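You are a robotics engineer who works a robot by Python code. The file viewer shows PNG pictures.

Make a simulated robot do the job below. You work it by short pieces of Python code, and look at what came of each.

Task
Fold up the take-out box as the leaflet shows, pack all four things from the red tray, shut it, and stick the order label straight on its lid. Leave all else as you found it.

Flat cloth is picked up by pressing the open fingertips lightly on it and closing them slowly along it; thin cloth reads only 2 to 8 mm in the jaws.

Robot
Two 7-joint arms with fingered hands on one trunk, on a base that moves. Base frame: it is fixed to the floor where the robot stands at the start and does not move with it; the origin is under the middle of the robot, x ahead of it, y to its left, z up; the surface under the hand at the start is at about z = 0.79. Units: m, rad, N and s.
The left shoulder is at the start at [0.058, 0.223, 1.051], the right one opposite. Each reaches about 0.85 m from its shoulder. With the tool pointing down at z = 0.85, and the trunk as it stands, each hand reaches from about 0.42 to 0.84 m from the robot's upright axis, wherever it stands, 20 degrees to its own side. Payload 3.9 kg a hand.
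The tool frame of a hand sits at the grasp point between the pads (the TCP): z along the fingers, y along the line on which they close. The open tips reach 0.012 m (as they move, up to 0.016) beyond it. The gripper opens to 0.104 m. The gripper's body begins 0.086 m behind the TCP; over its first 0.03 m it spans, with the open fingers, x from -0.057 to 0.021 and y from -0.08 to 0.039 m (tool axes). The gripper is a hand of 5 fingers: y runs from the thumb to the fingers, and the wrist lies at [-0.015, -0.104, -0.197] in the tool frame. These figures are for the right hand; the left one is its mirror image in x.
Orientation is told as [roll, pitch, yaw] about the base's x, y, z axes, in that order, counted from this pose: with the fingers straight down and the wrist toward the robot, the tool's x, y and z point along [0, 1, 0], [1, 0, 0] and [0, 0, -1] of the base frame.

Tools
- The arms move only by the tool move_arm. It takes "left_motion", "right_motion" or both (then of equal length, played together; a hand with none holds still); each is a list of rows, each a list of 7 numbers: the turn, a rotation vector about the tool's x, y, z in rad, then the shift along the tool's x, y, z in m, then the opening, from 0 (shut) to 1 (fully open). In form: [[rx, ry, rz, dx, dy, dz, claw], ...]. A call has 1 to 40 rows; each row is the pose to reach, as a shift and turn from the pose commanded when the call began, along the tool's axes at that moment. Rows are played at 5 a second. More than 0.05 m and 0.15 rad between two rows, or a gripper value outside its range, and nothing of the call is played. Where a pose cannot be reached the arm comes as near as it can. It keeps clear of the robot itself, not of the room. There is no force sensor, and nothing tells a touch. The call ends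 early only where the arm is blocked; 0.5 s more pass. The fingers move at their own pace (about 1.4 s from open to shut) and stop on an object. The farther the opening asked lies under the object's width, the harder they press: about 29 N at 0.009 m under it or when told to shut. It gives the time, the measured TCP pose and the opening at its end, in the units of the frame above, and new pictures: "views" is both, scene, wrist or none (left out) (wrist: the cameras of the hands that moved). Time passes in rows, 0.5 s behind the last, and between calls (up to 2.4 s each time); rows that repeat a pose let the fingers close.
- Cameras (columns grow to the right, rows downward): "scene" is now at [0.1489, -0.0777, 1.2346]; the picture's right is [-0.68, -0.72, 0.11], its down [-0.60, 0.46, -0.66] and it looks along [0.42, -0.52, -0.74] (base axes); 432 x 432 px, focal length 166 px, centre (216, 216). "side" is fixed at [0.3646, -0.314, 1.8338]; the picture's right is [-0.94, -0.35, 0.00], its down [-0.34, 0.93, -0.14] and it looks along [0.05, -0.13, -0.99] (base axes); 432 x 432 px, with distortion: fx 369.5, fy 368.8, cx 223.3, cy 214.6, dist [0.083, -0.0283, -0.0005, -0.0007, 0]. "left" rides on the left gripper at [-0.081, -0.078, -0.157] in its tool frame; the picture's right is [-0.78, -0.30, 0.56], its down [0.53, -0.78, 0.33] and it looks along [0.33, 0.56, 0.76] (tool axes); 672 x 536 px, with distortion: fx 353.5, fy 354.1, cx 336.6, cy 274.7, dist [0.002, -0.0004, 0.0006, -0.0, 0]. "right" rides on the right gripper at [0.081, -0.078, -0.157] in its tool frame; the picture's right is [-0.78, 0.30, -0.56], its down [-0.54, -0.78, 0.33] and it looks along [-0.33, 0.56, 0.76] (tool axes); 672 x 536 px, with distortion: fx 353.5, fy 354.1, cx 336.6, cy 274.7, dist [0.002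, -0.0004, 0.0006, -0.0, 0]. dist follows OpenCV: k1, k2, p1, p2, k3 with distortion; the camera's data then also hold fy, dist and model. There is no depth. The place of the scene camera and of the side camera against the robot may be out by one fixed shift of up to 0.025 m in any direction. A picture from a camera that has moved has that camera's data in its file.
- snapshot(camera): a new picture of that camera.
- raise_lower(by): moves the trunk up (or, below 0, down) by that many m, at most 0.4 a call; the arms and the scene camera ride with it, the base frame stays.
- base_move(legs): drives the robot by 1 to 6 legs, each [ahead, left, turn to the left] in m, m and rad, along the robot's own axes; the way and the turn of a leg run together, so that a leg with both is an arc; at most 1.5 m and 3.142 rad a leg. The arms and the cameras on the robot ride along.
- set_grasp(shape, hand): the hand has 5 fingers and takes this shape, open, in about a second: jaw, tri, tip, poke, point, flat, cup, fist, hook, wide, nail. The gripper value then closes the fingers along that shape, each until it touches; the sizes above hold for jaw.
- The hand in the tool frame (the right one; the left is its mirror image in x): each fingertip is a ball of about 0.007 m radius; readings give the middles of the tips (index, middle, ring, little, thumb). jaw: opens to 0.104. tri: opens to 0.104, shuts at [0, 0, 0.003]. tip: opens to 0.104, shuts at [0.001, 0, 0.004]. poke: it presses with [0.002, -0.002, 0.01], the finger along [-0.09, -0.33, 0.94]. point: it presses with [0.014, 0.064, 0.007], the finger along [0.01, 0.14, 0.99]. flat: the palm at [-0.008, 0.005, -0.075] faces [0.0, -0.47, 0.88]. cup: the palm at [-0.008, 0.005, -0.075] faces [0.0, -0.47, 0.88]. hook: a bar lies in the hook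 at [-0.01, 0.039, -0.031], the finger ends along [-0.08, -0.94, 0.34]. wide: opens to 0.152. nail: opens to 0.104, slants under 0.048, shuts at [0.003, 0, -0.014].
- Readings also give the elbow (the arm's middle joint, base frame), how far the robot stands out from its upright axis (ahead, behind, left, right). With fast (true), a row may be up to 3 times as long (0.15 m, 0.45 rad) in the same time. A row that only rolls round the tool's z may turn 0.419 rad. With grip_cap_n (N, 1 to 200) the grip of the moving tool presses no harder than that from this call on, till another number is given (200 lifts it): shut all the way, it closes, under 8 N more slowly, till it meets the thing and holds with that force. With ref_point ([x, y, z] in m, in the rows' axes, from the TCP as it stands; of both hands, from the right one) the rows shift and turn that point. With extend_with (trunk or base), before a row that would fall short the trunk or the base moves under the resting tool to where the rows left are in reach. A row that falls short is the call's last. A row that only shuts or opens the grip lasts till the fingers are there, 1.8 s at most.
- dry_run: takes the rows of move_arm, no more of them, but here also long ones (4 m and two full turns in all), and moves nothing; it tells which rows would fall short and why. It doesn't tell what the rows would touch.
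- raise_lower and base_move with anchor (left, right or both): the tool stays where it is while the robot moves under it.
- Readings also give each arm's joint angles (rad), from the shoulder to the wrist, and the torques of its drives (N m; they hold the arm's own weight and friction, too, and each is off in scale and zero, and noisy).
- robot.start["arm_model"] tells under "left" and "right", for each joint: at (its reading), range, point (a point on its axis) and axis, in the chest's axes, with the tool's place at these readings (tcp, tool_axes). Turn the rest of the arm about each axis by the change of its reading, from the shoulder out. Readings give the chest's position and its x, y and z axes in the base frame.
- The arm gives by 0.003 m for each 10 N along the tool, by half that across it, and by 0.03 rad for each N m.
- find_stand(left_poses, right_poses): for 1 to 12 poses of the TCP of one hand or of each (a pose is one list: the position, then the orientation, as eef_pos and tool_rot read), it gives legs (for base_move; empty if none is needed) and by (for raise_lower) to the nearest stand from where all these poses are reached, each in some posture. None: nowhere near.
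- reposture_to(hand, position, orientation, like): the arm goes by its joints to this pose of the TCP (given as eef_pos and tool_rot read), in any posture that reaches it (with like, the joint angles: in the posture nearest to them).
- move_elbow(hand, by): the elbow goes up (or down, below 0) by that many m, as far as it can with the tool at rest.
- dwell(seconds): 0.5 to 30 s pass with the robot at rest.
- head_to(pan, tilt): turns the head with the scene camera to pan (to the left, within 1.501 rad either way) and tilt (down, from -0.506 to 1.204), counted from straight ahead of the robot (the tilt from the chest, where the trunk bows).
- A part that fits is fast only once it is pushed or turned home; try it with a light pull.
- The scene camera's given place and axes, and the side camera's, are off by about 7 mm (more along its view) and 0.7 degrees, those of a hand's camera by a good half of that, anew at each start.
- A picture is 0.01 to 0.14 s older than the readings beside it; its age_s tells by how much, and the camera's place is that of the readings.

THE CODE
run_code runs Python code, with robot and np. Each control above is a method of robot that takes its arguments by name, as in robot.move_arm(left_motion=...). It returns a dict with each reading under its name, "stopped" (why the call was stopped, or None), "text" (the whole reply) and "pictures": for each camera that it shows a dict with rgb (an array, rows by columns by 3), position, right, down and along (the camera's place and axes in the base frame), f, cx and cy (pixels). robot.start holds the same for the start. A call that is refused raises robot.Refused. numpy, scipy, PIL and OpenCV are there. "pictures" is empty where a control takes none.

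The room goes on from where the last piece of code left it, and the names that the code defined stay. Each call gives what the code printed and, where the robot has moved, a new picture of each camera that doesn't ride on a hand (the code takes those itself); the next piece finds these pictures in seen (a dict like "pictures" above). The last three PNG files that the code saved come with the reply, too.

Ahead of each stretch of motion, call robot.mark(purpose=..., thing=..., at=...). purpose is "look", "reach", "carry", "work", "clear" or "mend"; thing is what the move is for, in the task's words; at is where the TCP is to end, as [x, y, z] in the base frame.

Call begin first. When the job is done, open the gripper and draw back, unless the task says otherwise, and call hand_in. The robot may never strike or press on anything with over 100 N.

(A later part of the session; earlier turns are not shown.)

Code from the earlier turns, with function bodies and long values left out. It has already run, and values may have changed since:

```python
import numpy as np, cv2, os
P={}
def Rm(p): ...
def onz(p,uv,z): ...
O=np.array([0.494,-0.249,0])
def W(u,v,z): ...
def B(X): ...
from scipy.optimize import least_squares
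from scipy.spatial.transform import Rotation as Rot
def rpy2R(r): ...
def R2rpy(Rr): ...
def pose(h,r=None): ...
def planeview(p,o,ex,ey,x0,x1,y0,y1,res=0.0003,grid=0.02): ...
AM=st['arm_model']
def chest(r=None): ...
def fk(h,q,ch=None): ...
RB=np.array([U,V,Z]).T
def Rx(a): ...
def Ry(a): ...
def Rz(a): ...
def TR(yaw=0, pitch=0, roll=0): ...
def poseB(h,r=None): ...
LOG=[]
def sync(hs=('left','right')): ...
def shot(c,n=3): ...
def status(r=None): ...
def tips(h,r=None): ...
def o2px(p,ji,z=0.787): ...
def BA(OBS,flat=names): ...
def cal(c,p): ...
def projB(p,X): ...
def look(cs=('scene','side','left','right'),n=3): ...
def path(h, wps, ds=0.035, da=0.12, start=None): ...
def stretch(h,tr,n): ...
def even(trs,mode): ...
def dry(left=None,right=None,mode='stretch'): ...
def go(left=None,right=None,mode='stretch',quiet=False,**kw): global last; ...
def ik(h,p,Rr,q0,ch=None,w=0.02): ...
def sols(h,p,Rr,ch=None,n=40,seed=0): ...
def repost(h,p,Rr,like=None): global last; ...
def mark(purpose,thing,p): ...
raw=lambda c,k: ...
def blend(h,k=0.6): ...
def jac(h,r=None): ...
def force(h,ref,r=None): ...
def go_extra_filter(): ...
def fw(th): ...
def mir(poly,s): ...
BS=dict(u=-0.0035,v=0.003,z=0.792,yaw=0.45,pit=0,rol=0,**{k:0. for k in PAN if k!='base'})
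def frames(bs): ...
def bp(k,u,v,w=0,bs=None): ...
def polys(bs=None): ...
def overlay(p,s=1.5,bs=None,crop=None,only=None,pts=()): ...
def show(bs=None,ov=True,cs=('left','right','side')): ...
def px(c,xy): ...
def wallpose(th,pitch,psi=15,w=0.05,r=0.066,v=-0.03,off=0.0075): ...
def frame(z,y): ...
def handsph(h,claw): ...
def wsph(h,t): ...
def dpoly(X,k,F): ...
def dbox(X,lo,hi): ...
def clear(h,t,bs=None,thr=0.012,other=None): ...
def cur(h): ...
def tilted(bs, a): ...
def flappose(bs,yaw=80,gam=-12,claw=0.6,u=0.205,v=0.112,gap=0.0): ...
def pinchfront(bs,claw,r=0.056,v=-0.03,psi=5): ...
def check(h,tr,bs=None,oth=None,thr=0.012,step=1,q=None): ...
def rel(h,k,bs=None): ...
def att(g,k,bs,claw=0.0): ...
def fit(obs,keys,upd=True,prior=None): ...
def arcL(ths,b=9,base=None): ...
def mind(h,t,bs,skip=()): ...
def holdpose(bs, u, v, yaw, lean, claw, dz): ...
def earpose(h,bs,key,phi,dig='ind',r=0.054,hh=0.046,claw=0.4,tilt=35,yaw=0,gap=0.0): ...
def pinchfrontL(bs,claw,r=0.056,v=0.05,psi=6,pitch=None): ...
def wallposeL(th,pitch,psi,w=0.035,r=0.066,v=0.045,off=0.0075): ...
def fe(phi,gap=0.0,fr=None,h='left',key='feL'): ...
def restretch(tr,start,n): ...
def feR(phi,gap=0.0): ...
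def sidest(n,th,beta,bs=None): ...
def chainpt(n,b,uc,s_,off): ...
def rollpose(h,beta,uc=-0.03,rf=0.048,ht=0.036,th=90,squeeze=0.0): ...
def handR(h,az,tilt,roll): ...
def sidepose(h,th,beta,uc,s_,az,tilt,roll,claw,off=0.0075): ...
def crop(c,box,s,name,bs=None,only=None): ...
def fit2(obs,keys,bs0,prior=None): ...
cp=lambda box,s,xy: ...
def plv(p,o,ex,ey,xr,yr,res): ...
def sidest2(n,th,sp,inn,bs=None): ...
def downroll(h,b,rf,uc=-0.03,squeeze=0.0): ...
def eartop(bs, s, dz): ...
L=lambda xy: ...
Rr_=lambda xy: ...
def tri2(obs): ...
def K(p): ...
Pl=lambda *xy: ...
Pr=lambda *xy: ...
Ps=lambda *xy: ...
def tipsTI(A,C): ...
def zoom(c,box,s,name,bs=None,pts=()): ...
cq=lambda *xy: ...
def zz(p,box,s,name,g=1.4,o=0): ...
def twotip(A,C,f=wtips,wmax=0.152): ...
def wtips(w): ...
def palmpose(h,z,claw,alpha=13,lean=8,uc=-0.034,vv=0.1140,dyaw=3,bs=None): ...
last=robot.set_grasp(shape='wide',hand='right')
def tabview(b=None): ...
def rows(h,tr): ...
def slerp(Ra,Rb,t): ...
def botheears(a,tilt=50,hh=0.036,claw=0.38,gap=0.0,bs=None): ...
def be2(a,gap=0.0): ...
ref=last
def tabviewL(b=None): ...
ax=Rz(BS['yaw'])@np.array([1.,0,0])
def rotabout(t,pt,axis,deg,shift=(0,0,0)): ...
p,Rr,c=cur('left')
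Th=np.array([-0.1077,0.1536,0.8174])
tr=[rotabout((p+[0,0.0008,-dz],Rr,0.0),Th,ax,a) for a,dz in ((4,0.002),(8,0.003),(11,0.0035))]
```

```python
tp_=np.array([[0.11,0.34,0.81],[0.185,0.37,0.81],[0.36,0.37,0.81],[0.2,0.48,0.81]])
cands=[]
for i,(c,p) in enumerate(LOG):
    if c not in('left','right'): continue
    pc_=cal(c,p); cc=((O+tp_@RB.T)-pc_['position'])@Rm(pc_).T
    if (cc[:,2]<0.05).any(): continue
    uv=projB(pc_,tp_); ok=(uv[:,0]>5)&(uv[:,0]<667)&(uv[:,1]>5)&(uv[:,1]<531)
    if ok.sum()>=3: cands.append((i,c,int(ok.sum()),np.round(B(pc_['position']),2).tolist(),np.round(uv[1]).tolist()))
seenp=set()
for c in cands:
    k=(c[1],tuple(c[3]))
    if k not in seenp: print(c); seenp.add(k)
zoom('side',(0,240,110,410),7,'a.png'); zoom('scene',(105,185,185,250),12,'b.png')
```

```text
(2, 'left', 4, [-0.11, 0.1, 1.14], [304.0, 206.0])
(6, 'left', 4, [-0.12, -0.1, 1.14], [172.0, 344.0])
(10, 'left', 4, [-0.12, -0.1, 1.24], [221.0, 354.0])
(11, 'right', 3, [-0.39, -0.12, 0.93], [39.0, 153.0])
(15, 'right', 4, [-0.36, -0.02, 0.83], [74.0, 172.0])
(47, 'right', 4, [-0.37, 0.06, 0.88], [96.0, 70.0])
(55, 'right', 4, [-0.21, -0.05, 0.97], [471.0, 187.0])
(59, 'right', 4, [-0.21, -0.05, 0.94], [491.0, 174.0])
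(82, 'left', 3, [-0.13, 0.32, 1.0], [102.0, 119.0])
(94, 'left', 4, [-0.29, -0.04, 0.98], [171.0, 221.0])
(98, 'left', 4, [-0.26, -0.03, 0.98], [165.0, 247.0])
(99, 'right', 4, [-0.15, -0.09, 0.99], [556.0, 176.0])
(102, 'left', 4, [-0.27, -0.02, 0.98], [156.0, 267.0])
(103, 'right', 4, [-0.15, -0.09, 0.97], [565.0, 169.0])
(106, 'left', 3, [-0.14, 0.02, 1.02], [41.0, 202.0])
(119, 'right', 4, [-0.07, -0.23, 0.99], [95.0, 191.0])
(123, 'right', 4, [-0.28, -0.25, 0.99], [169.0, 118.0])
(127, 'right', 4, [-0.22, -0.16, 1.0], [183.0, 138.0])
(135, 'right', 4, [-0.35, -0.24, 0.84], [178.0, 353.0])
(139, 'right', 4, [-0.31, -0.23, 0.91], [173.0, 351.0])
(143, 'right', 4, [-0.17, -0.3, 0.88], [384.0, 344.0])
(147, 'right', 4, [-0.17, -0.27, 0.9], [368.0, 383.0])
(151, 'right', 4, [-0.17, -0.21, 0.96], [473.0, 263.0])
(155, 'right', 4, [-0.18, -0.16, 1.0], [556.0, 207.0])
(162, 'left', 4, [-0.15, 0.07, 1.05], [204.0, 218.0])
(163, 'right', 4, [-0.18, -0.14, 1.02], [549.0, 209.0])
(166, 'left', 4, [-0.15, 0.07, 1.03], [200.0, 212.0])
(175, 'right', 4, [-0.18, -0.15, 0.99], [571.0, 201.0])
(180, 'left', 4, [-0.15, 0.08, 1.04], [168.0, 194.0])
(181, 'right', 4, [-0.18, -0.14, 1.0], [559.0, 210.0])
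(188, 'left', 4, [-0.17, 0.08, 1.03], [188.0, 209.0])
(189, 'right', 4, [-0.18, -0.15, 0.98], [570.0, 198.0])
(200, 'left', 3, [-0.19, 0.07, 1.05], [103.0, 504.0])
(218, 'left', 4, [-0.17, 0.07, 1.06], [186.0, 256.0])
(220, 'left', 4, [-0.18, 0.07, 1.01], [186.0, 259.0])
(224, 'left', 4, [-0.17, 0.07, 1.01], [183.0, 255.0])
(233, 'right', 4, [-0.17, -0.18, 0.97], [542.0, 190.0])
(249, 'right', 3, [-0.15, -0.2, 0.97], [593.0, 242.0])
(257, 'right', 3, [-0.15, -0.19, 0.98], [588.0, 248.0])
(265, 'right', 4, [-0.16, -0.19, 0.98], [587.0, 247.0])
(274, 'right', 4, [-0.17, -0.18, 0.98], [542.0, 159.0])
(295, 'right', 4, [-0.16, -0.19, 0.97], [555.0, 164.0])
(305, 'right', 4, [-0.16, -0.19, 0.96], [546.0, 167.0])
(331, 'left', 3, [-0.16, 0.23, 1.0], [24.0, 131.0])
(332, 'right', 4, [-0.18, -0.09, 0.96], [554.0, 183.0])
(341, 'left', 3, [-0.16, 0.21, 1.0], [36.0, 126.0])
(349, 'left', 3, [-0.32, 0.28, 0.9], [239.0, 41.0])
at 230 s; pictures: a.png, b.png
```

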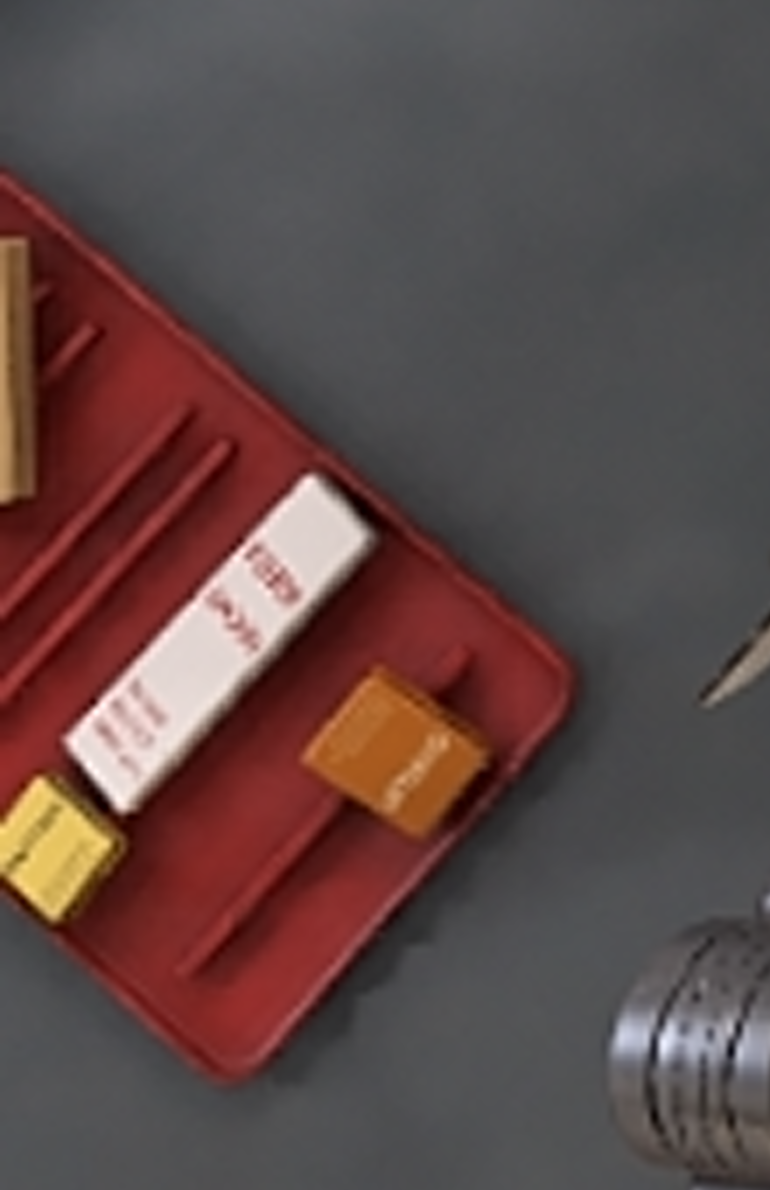

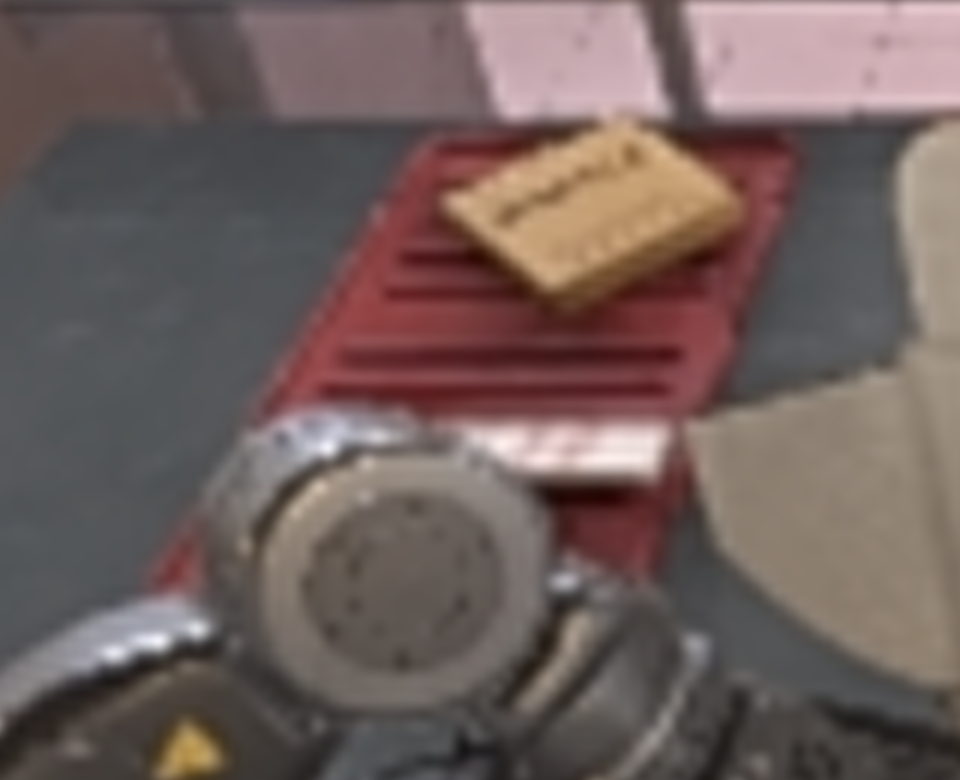

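```python
for i,nm in ((2,'a'),(82,'b'),(162,'c')):
    P['L%d'%i]=cal('left',LOG[i][1])
uv=projB(P['L2'],np.array([[0.05,0.27,0.8],[0.05,0.53,0.8],[0.48,0.27,0.83],[0.48,0.53,0.83]])); print(np.round(uv))
uv=projB(P['L82'],np.array([[0.05,0.27,0.8],[0.05,0.53,0.8],[0.48,0.27,0.83],[0.48,0.53,0.83]])); print(np.round(uv))
uv=projB(P['L162'],np.array([[0.05,0.27,0.8],[0.05,0.53,0.8],[0.48,0.27,0.83],[0.48,0.53,0.83]])); print(np.round(uv))
zoom('L2',(190,90,420,310),5,'a.png'); zoom('L82',(0,0,240,220),5,'b.png'); zoom('L162',(100,130,320,310),5,'c.png')
```

```text
[[375. 279.]
 [224. 319.]
 [349.  23.]
 [236. 103.]]
[[ 242.  251.]
 [-356.  238.]
 [ 210.    6.]
 [ -46.  -69.]]
[[275. 273.]
 [131. 356.]
 [235.  43.]
 [139. 137.]]
at 230 s; pictures: a.png, b.png, c.png
```

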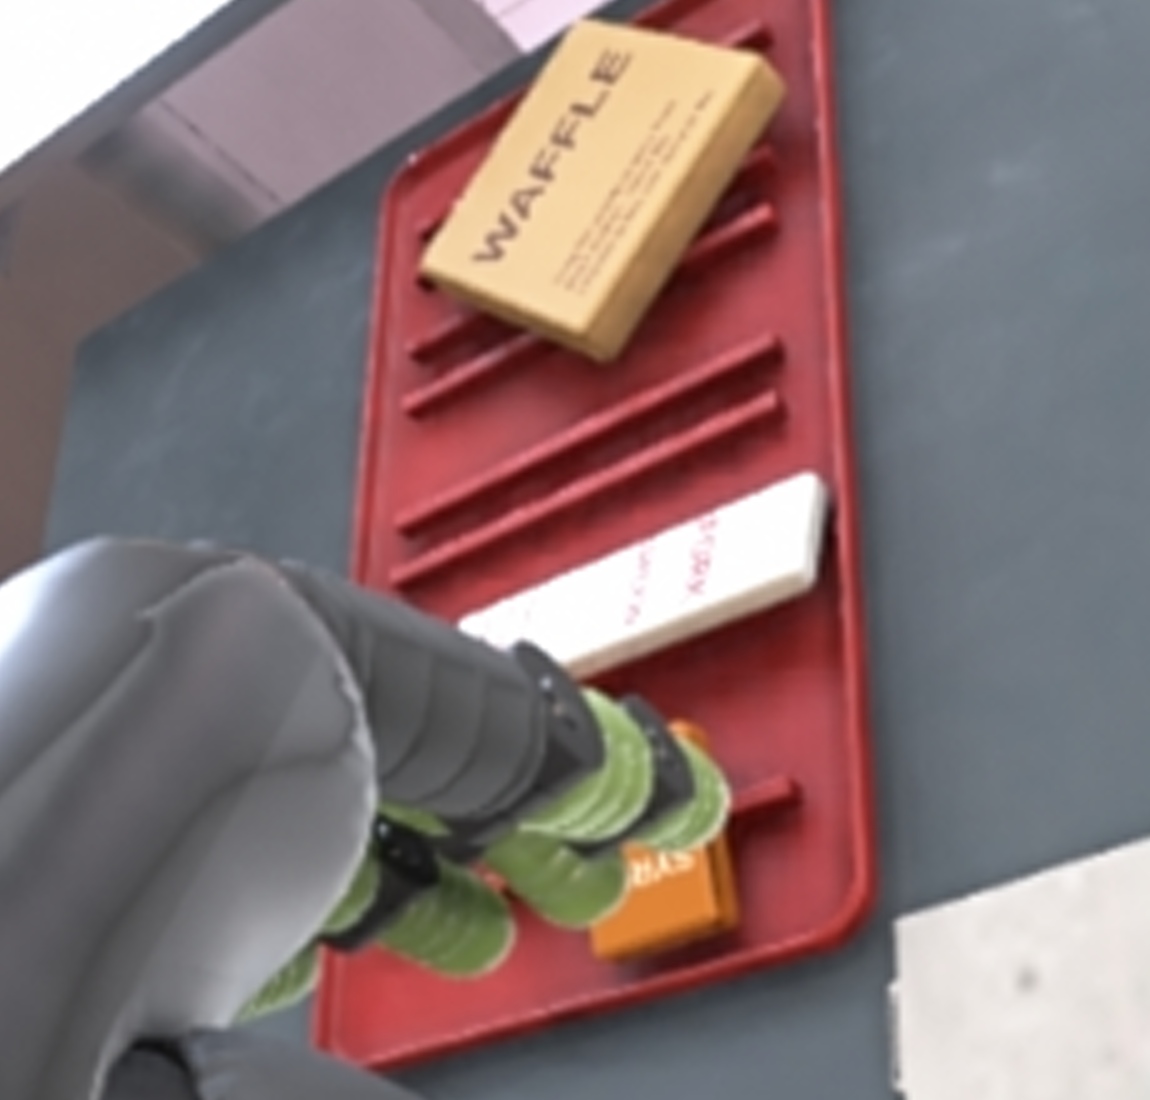

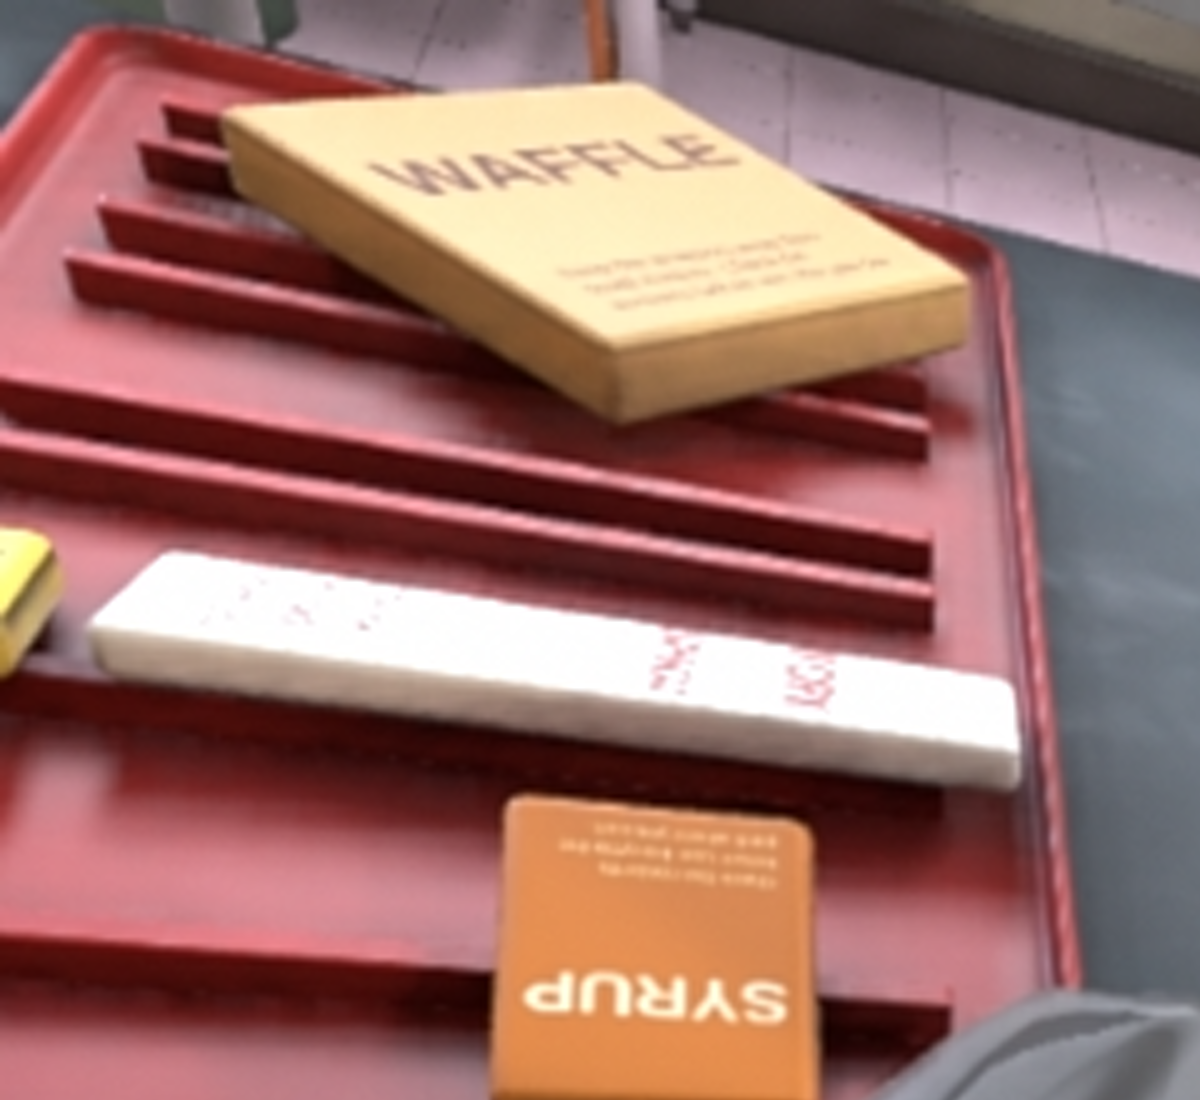

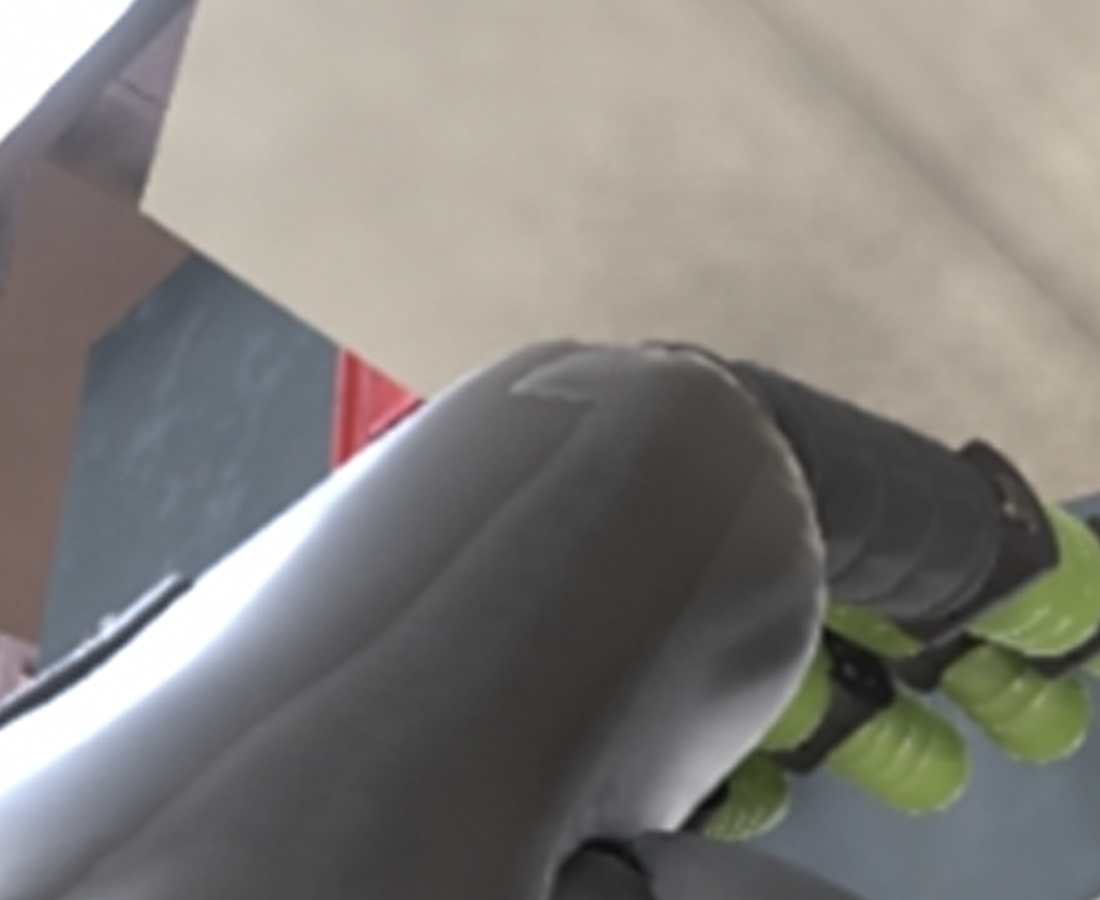

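```python
P['L341']=cal('left',LOG[341][1])
c2=lambda x,y:cp((190,90),5,(x,y)); c82=lambda x,y:cp((0,0),5,(x,y)); cs_=lambda x,y:cp((0,240),7,(x,y)); csc=lambda x,y:cp((105,185),12,(x,y))
def T2(nm,*obs):
    X,r=tri2(list(obs)); print(nm,np.round(X,4),np.round(r,1)); return X
wl=T2('w left',('L2',c2(420,268)),('L82',c82(222,108)),('scene',csc(440,200)))
wn=T2('w near',('L2',c2(585,333)),('L82',c82(615,347)),('scene',csc(555,292)))
wr=T2('w right',('L2',c2(762,57)),('L82',c82(970,277)),('scene',csc(742,198)))
wf=T2('w far',('L2',c2(578,20)),('L82',c82(640,82)),('scene',csc(628,116)))
T2('w near bot',('L2',c2(610,362)),('L82',c82(618,425)),('side',cs_(35,497)))
T2('w right bot',('L2',c2(786,92)),('L82',c82(968,345)),('side',cs_(28,240)))
print(np.linalg.norm(wl-wn),np.linalg.norm(wn-wr),np.linalg.norm(wr-wf),np.linalg.norm(wf-wl))
T2('c far right',('L2',c2(818,472)),('L82',c82(1014,678)),('side',cs_(310,473)))
T2('c near right',('L2',c2(808,568)),('L82',c82(1020,748)),('side',cs_(368,535)))
T2('c near left',('L82',c82(86,628)),('side',cs_(118,812)))
T2('c far left',('L2',c2(460,620)),('L82',c82(168,549)),('side',cs_(63,738)))
T2('s far right',('L82',c82(814,820)),('side',cs_(375,668)),('L341',Pl(121,235)))
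T2('s far left',('L82',c82(506,795)),('side',cs_(305,755)),('L341',Pl(30,240)))
T2('s near left',('side',cs_(410,838)),('L341',Pl(26,326)))
T2('s near right',('side',cs_(482,752)),('L341',Pl(118,318)))
T2('b far right',('L82',c82(50,532)),('side',cs_(50,772)))
for xy in ((50,772),(115,840),(55,922)): print(np.round(B(onz(P['side'],cs_(*xy),0.825))[0],4))
T2('rib1 top end',('L2',c2(790,778)),('L82',c82(950,990)),('side',cs_(462,645)))
T2('rib3 top end',('L2',c2(775,392)),('L82',c82(933,590)),('side',cs_(226,440)))
zoom('L82',(80,140,200,260),9,'a.png'); zoom('L341',(0,130,120,250),9,'b.png')
P['L349']=cal('left',LOG[349][1]); zoom('L349',(150,0,310,130),7,'c.png')
```

```text
w left [0.3295 0.4306 0.819 ] [ 0.3  0.  -0.1 -0.1  0.   0.3]
w near [0.2661 0.3605 0.8175] [ 0.4  0.1 -0.1 -0.2 -0.3 -0.1]
w right [0.3369 0.2953 0.8173] [ 0.5  0.2 -0.1 -0.2 -0.4 -0.2]
w far [0.3999 0.3647 0.8185] [ 0.7  0.2 -0.1 -0.4 -0.3  0.2]
w near bot [0.2673 0.362  0.8022] [ 0.8 -0.  -0.7 -0.5  1.2 -0.5]
w right bot [0.338  0.2959 0.8021] [ 0.8 -0.1 -0.7 -0.5  0.9 -0. ]
0.09453545950400834 0.09625446758320472 0.09374698554823993 0.0963775639866609
c far right [0.1935 0.2917 0.8037] [-0.4 -0.4 -0.2  0.1  0.9 -0.2]
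c near right [0.159  0.2924 0.8108] [-0.8 -0.6  0.1  0.4  0.6 -0.2]
c near left [0.1613 0.4209 0.8091] [-0.3 -0.1  0.8 -1. ]
c far left [0.1961 0.419  0.803 ] [ 0.3 -0.4 -0.3 -0.1  0.9 -0.2]
s far right [0.1221 0.3242 0.8175] [-0.1  0.3  0.1 -0.1  0.  -0.3]
s far left [0.119  0.3632 0.8197] [ 0.3 -1.5 -0.1  0.6  0.2  1.5]
s near left [0.0725 0.3629 0.8066] [ 0.3 -0.9 -0.2  0.1]
s near right [0.073  0.3255 0.8045] [ 0.3 -0.5 -0.2  0. ]
b far right [0.1917 0.4319 0.8055] [ 0.1  0.  -0.2  0.2]
[0.1862 0.4212 0.825 ]
[0.151  0.4236 0.825 ]
[0.1474 0.457  0.825 ]
rib1 top end [0.1056 0.3049 0.8004] [ 0.1 -0.1 -0.1 -0.   0.3  0.2]
rib3 top end [0.2288 0.3052 0.7998] [ 0.6  0.3 -0.3 -0.4  0.4 -0.1]
at 230 s; pictures: a.png, b.png, c.png
```

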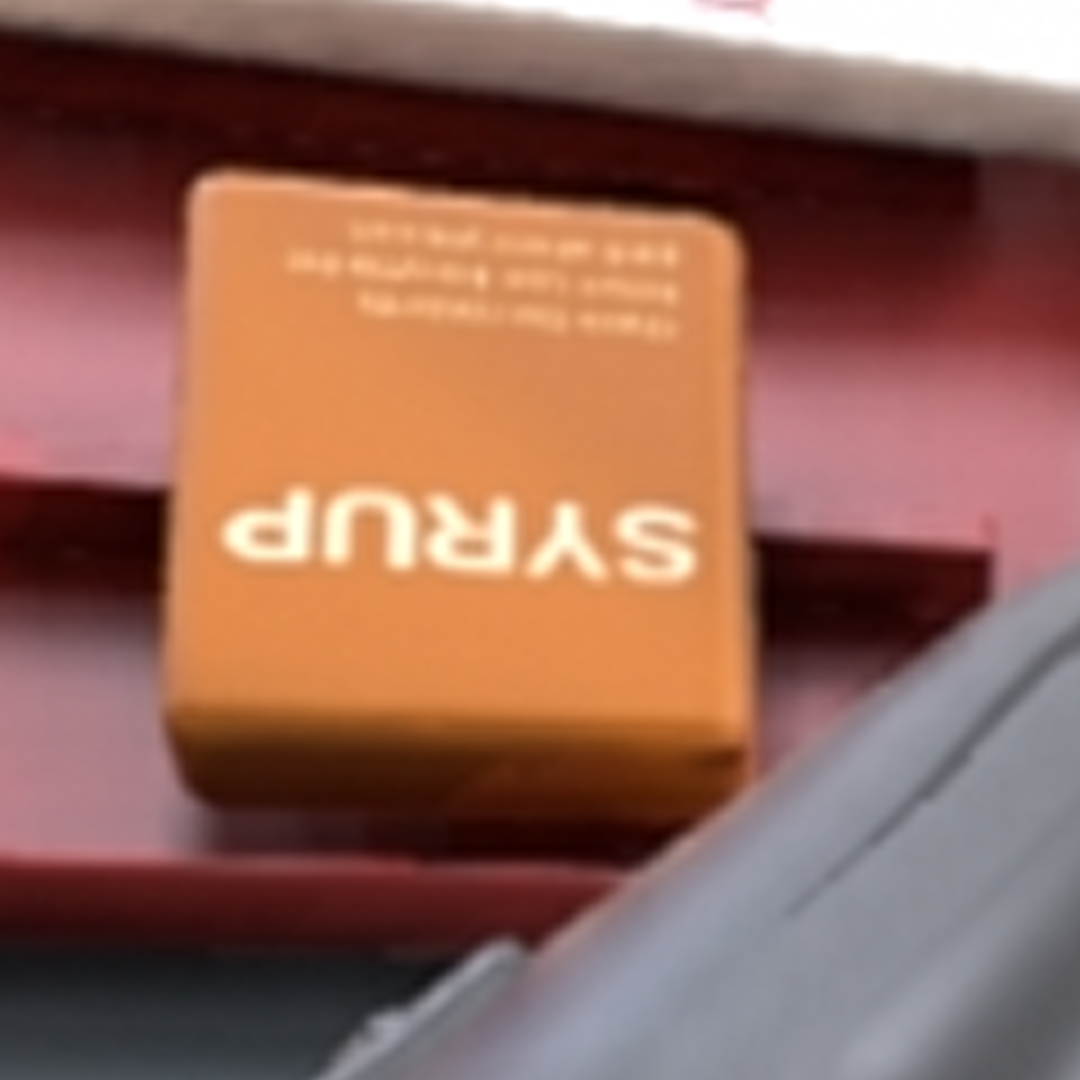

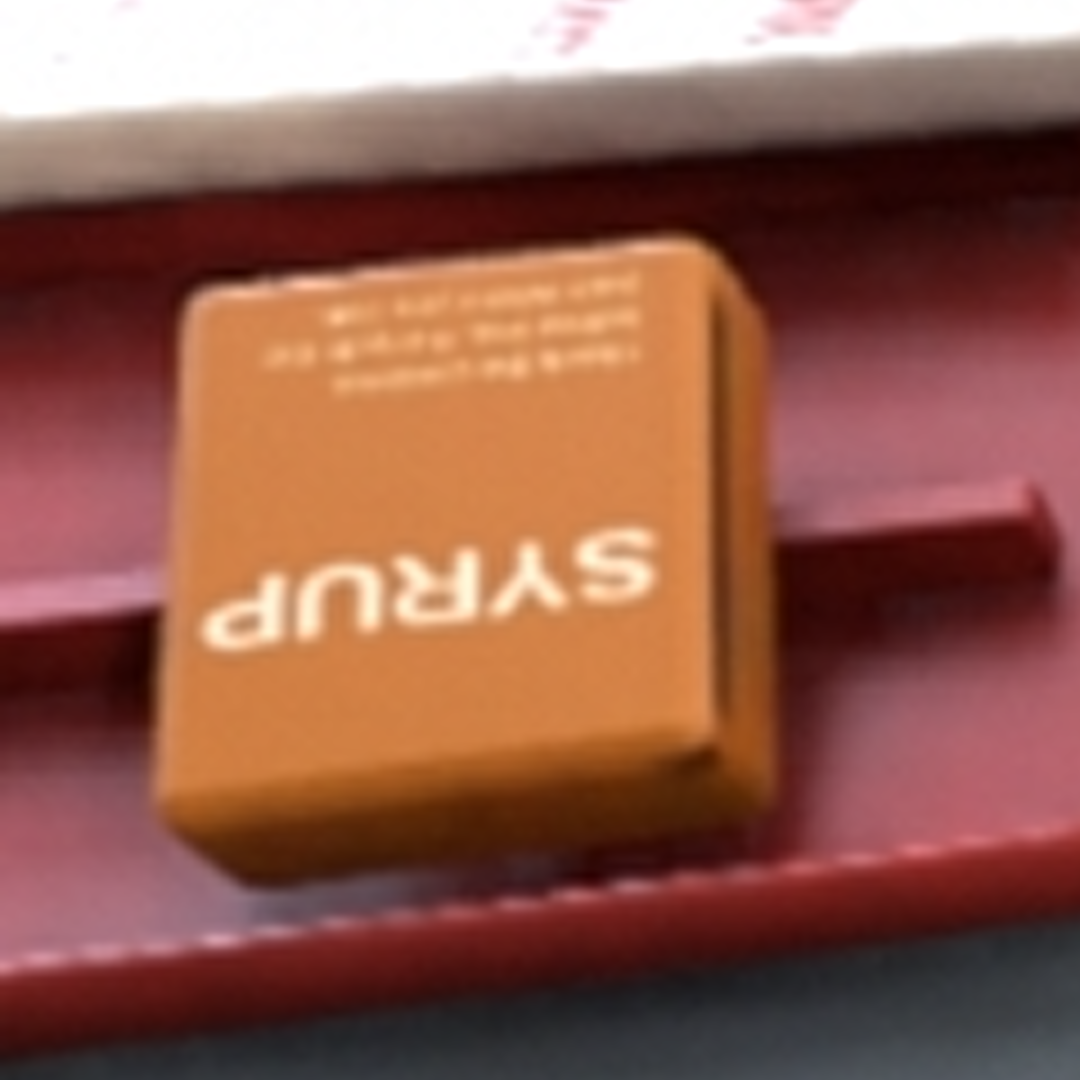

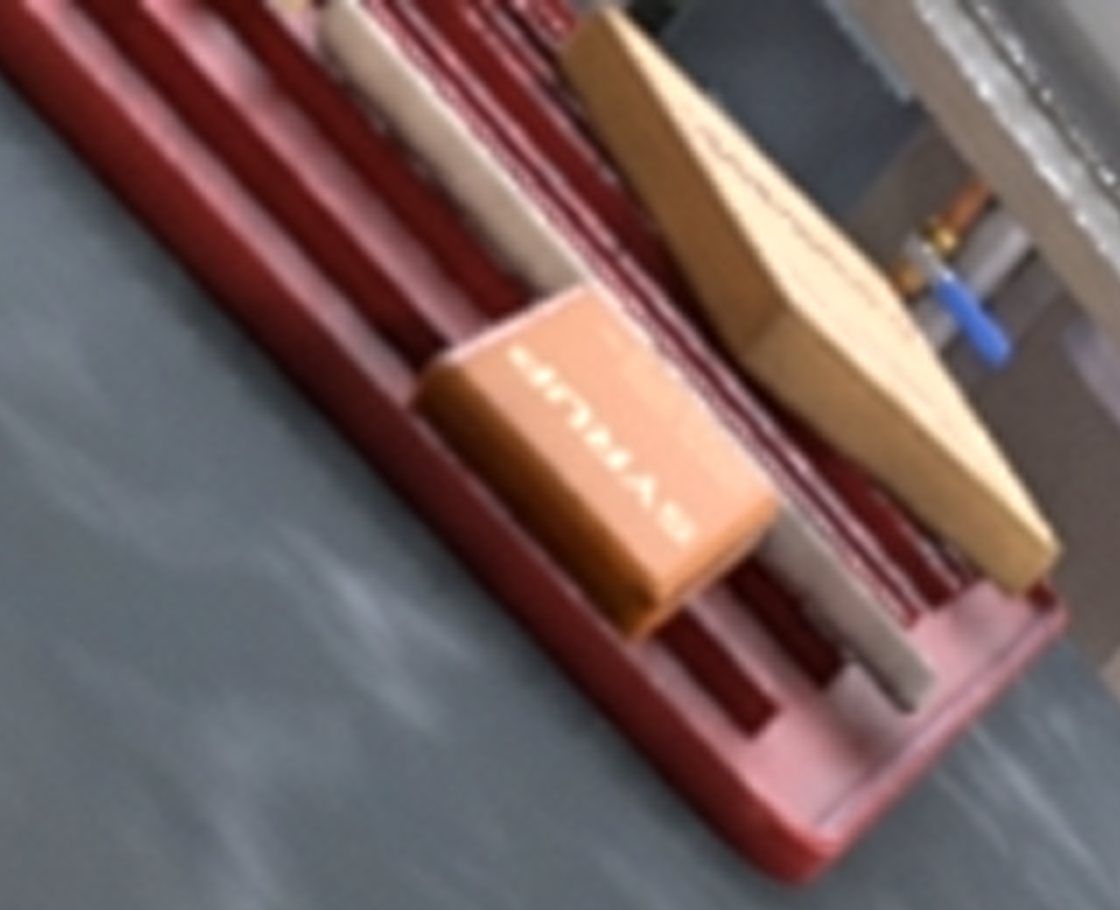

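```python
print([ (k,last[k]) for k in last if k not in ('text','pictures') and not k.startswith(('left_','right_'))])
def pose6(t): return [float(x) for x in np.r_[W(*t[0]),R2rpy(RB@t[1])]]
for yaw in (-42.6,47.9):
    r=robot.find_stand(left_poses=[pose6((np.array([0.333,0.363,0.806]),TR(yaw))),pose6((np.array([0.333,0.363,0.87]),TR(yaw))),pose6((np.array([0.01,0.07,0.806]),TR(-90)))])
    print(yaw,r['text'])
zoom('scene',(120,270,330,432),5,'a.png'); zoom('side',(190,230,400,432),5,'b.png')
```

```text
[('stopped', None), ('time', 230.1), ("left joints allow a turn about the tool's z of", [5.585, -1.047]), ('trunk travel left (down, up)', [-0.271, 0.121]), ('robot x, y, heading', [-0.015, -0.0458, -0.335]), ('stands out', [0.522, 0.384, 0.49, 0.414]), ('chest position', [-0.0293, -0.0428, 1.1549]), ('chest axes', [[0.9417, -0.3323, -0.0536], [0.3327, 0.943, -0.0006], [0.0507, -0.0173, 0.9986]]), ('head pan, tilt', [0.0, 0.649])]
-42.6 legs: [[0.15, 0.15, 0.0], [0.0, 0.0, -0.524]]
by: -0.2
47.9 legs: [[0.15, 0.075, 0.0], [0.0, 0.0, -0.262]]
by: -0.2
at 230 s; pictures: scene, side, a.png, b.png
```

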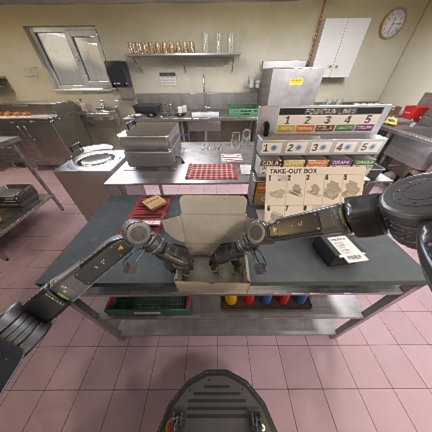

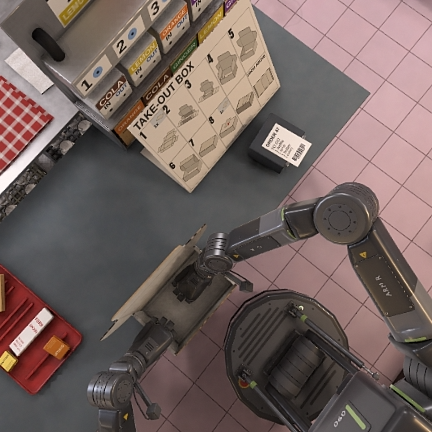

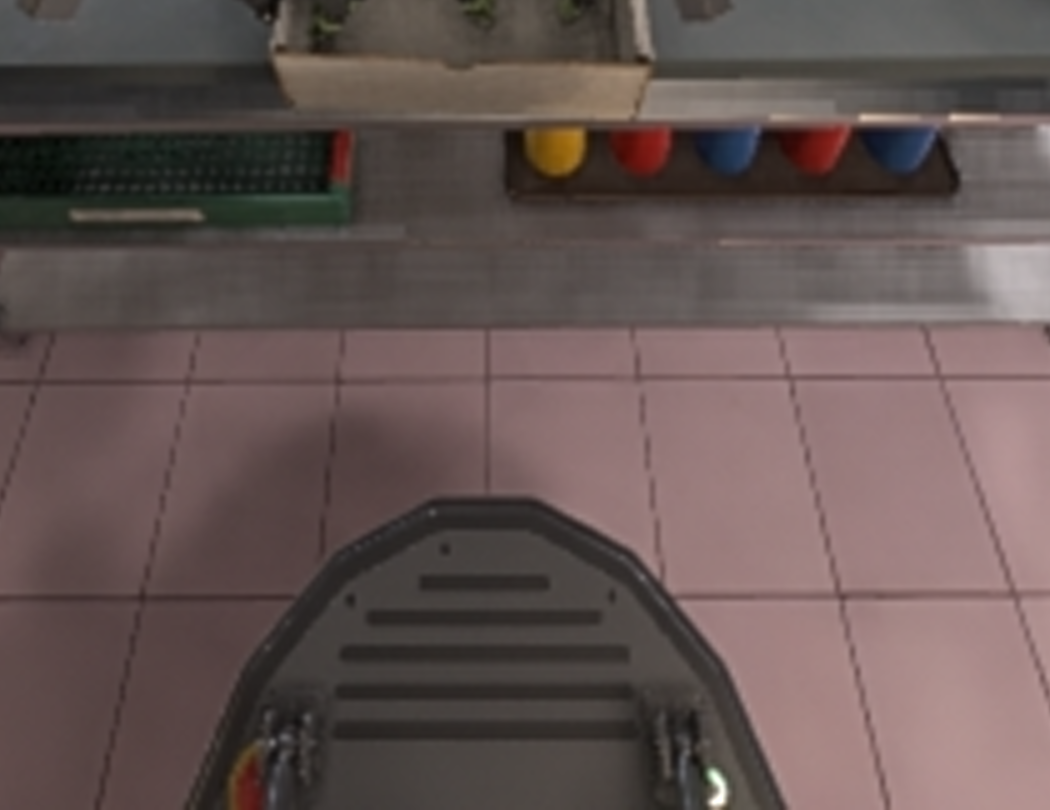

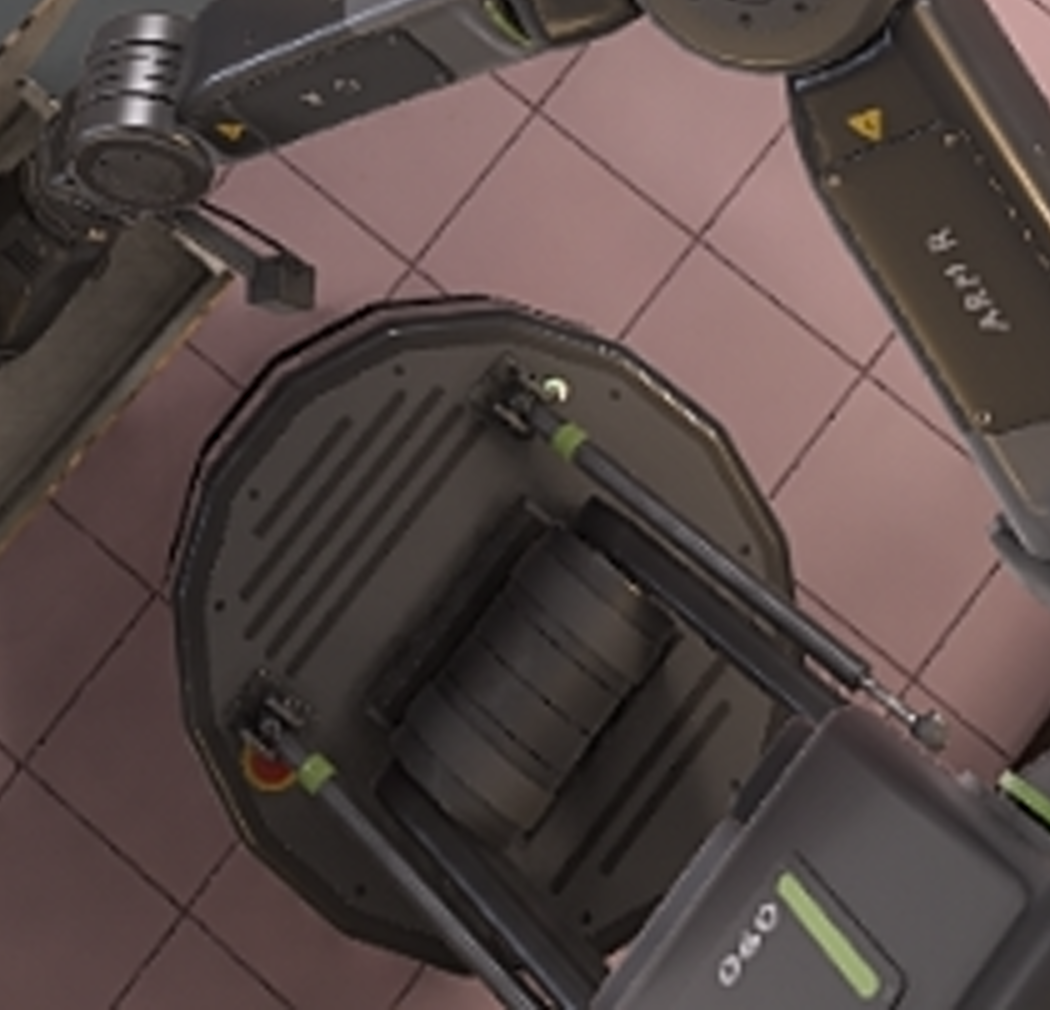

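```python
ca=lambda x,y:cp((120,270),5,(x,y)); cb=lambda x,y:cp((190,230),5,(x,y))
def tri3(obs,x0):
    f=lambda X:np.concatenate([projB(P[c],X)[0]-xy for c,xy in obs])
    s=least_squares(f,x0,x_scale=0.001); return np.round(s.x,3),np.round(s.fun,1)
print(tri3([('scene',ca(445,548)),('side',cb(253,494))],[-0.3,0,0.25]))
print(tri3([('scene',ca(611,597)),('side',cb(399,371))],[-0.3,0,0.25]))
X,_=tri3([('scene',ca(445,548)),('side',cb(253,494))],[-0.3,0,0.25])
for z in (X[2],X[2]-0.05,0.1): print(z,np.round(B(onz(P['scene'],ca(485,497),z))[0],3),np.round(B(onz(P['side'],cb(212,430),z))[0],3))
for y in (125,243,325):
    print(y,[ (z,round(float(B(onz(P['scene'],ca(485,y),z))[0][0]),3)) for z in (0.1,0.15,0.2,0.3,0.4,0.45,0.5,0.7,0.75)])
print(B(np.array([-0.015,-0.0458,0])))
for k in AM['left']: print(k,np.round(AM['left'][k],3).tolist())
```

```text
(array([-0.328,  0.054,  0.258]), array([-0.3, -0.1,  0.2, -0.1]))
(array([-0.36 , -0.1  ,  0.253]), array([-0.2, -0.1,  0.2, -0.1]))
0.258 [-0.293  0.015  0.258] [-0.269  0.038  0.258]
0.20800000000000002 [-0.287  0.015  0.208] [-0.274  0.042  0.208]
0.1 [-0.275  0.015  0.1  ] [-0.285  0.052  0.1  ]
125 [(0.1, 0.137), (0.15, 0.115), (0.2, 0.093), (0.3, 0.049), (0.4, 0.005), (0.45, -0.017), (0.5, -0.039), (0.7, -0.128), (0.75, -0.15)]
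243 [(0.1, -0.021), (0.15, -0.037), (0.2, -0.052), (0.3, -0.084), (0.4, -0.115), (0.45, -0.131), (0.5, -0.147), (0.7, -0.21), (0.75, -0.226)]
325 [(0.1, -0.114), (0.15, -0.126), (0.2, -0.138), (0.3, -0.162), (0.4, -0.186), (0.45, -0.198), (0.5, -0.21), (0.7, -0.258), (0.75, -0.27)]
[-0.54763407  0.02163706  0.        ]
at [1.632, 0.097, -1.03, 1.734, 0.818, -2.01, 1.247]
range [[-1.152, 2.967], [-0.401, 2.566], [-2.566, 2.566], [0.035, 2.513], [-2.862, 2.862], [-2.007, 2.007], [-3.002, 3.002]]
point [[0.039, 0.156, 0.0], [0.04, 0.225, 0.0], [0.137, 0.234, 0.006], [0.366, 0.24, 0.031], [0.375, 0.156, 0.082], [0.352, -0.02, 0.186], [0.392, -0.02, 0.148]]
axis [[-0.0, -1.0, 0.002], [-0.062, 0.002, 0.998], [-0.993, -0.097, -0.061], [0.102, -0.514, -0.852], [0.111, 0.857, -0.504], [-0.651, -0.32, -0.688], [-0.727, 0.002, 0.687]]
Traceback (most recent call last):
  File "code151", line 13, in <module>
    for k in AM['left']: print(k,np.round(AM['left'][k],3).tolist())
                                 ~~~~~~~~^^^^^^^^^^^^^^^^^
numpy._core._exceptions._UFuncOutputCastingError: Cannot cast ufunc 'multiply' output from dtype('float64') to dtype('bool') with casting rule 'same_kind'
at 230 s; pictures: none, as the robot has not moved
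```

```python
BS.update(soL=90,spL=90,inL=90,feL=90,beL=90)
pL=cur('left'); pR=cur('right')
mark('carry','take-out box',pL[0]+[0.02,0,0.002])
dv=Rz(0)@np.array([0.022,0,0])
go(path('left',[(pL[0]+[0,0,0.002],None,None,1),(pL[0]+dv+[0,0,0.002],None,None,2)]),path('right',[(pR[0]+[0,0.001,0.0035],None,None,1),(pR[0]+dv+[0,0.001,0.0035],None,None,2)]))
look(n=1); look(n=2); show(dict(BS,u=BS['u']+0.022))
```

```text
t 231.1 stopped None
left pos [-0.0847  0.1448  0.8196] err [-0.2 -1.1  0. ] rot err [-0.6 -0.4 -0.1] w 0.0105 elbow [-0.31  0.42  0.97] 
    q [0.867, 0.604, -0.838, 1.571, -1.693, 1.388, 2.206] tau [13.84, 1.32, 4.77, 3.62, -0.08, -0.94, -0.09]
right pos [-0.0658 -0.0145  0.8055] err [-1.1  2.2  3.5] rot err [0.2 0.  0.4] w 0.0437 elbow [-0.21 -0.31  1.18] 
    q [1.751, 0.389, -2.279, 1.48, -0.609, 0.457, 1.969] tau [14.19, -0.93, 3.29, -1.58, -0.28, -0.86, -0.1]
at 231 s; pictures: scene, side, a.png, b.png, c.png
```

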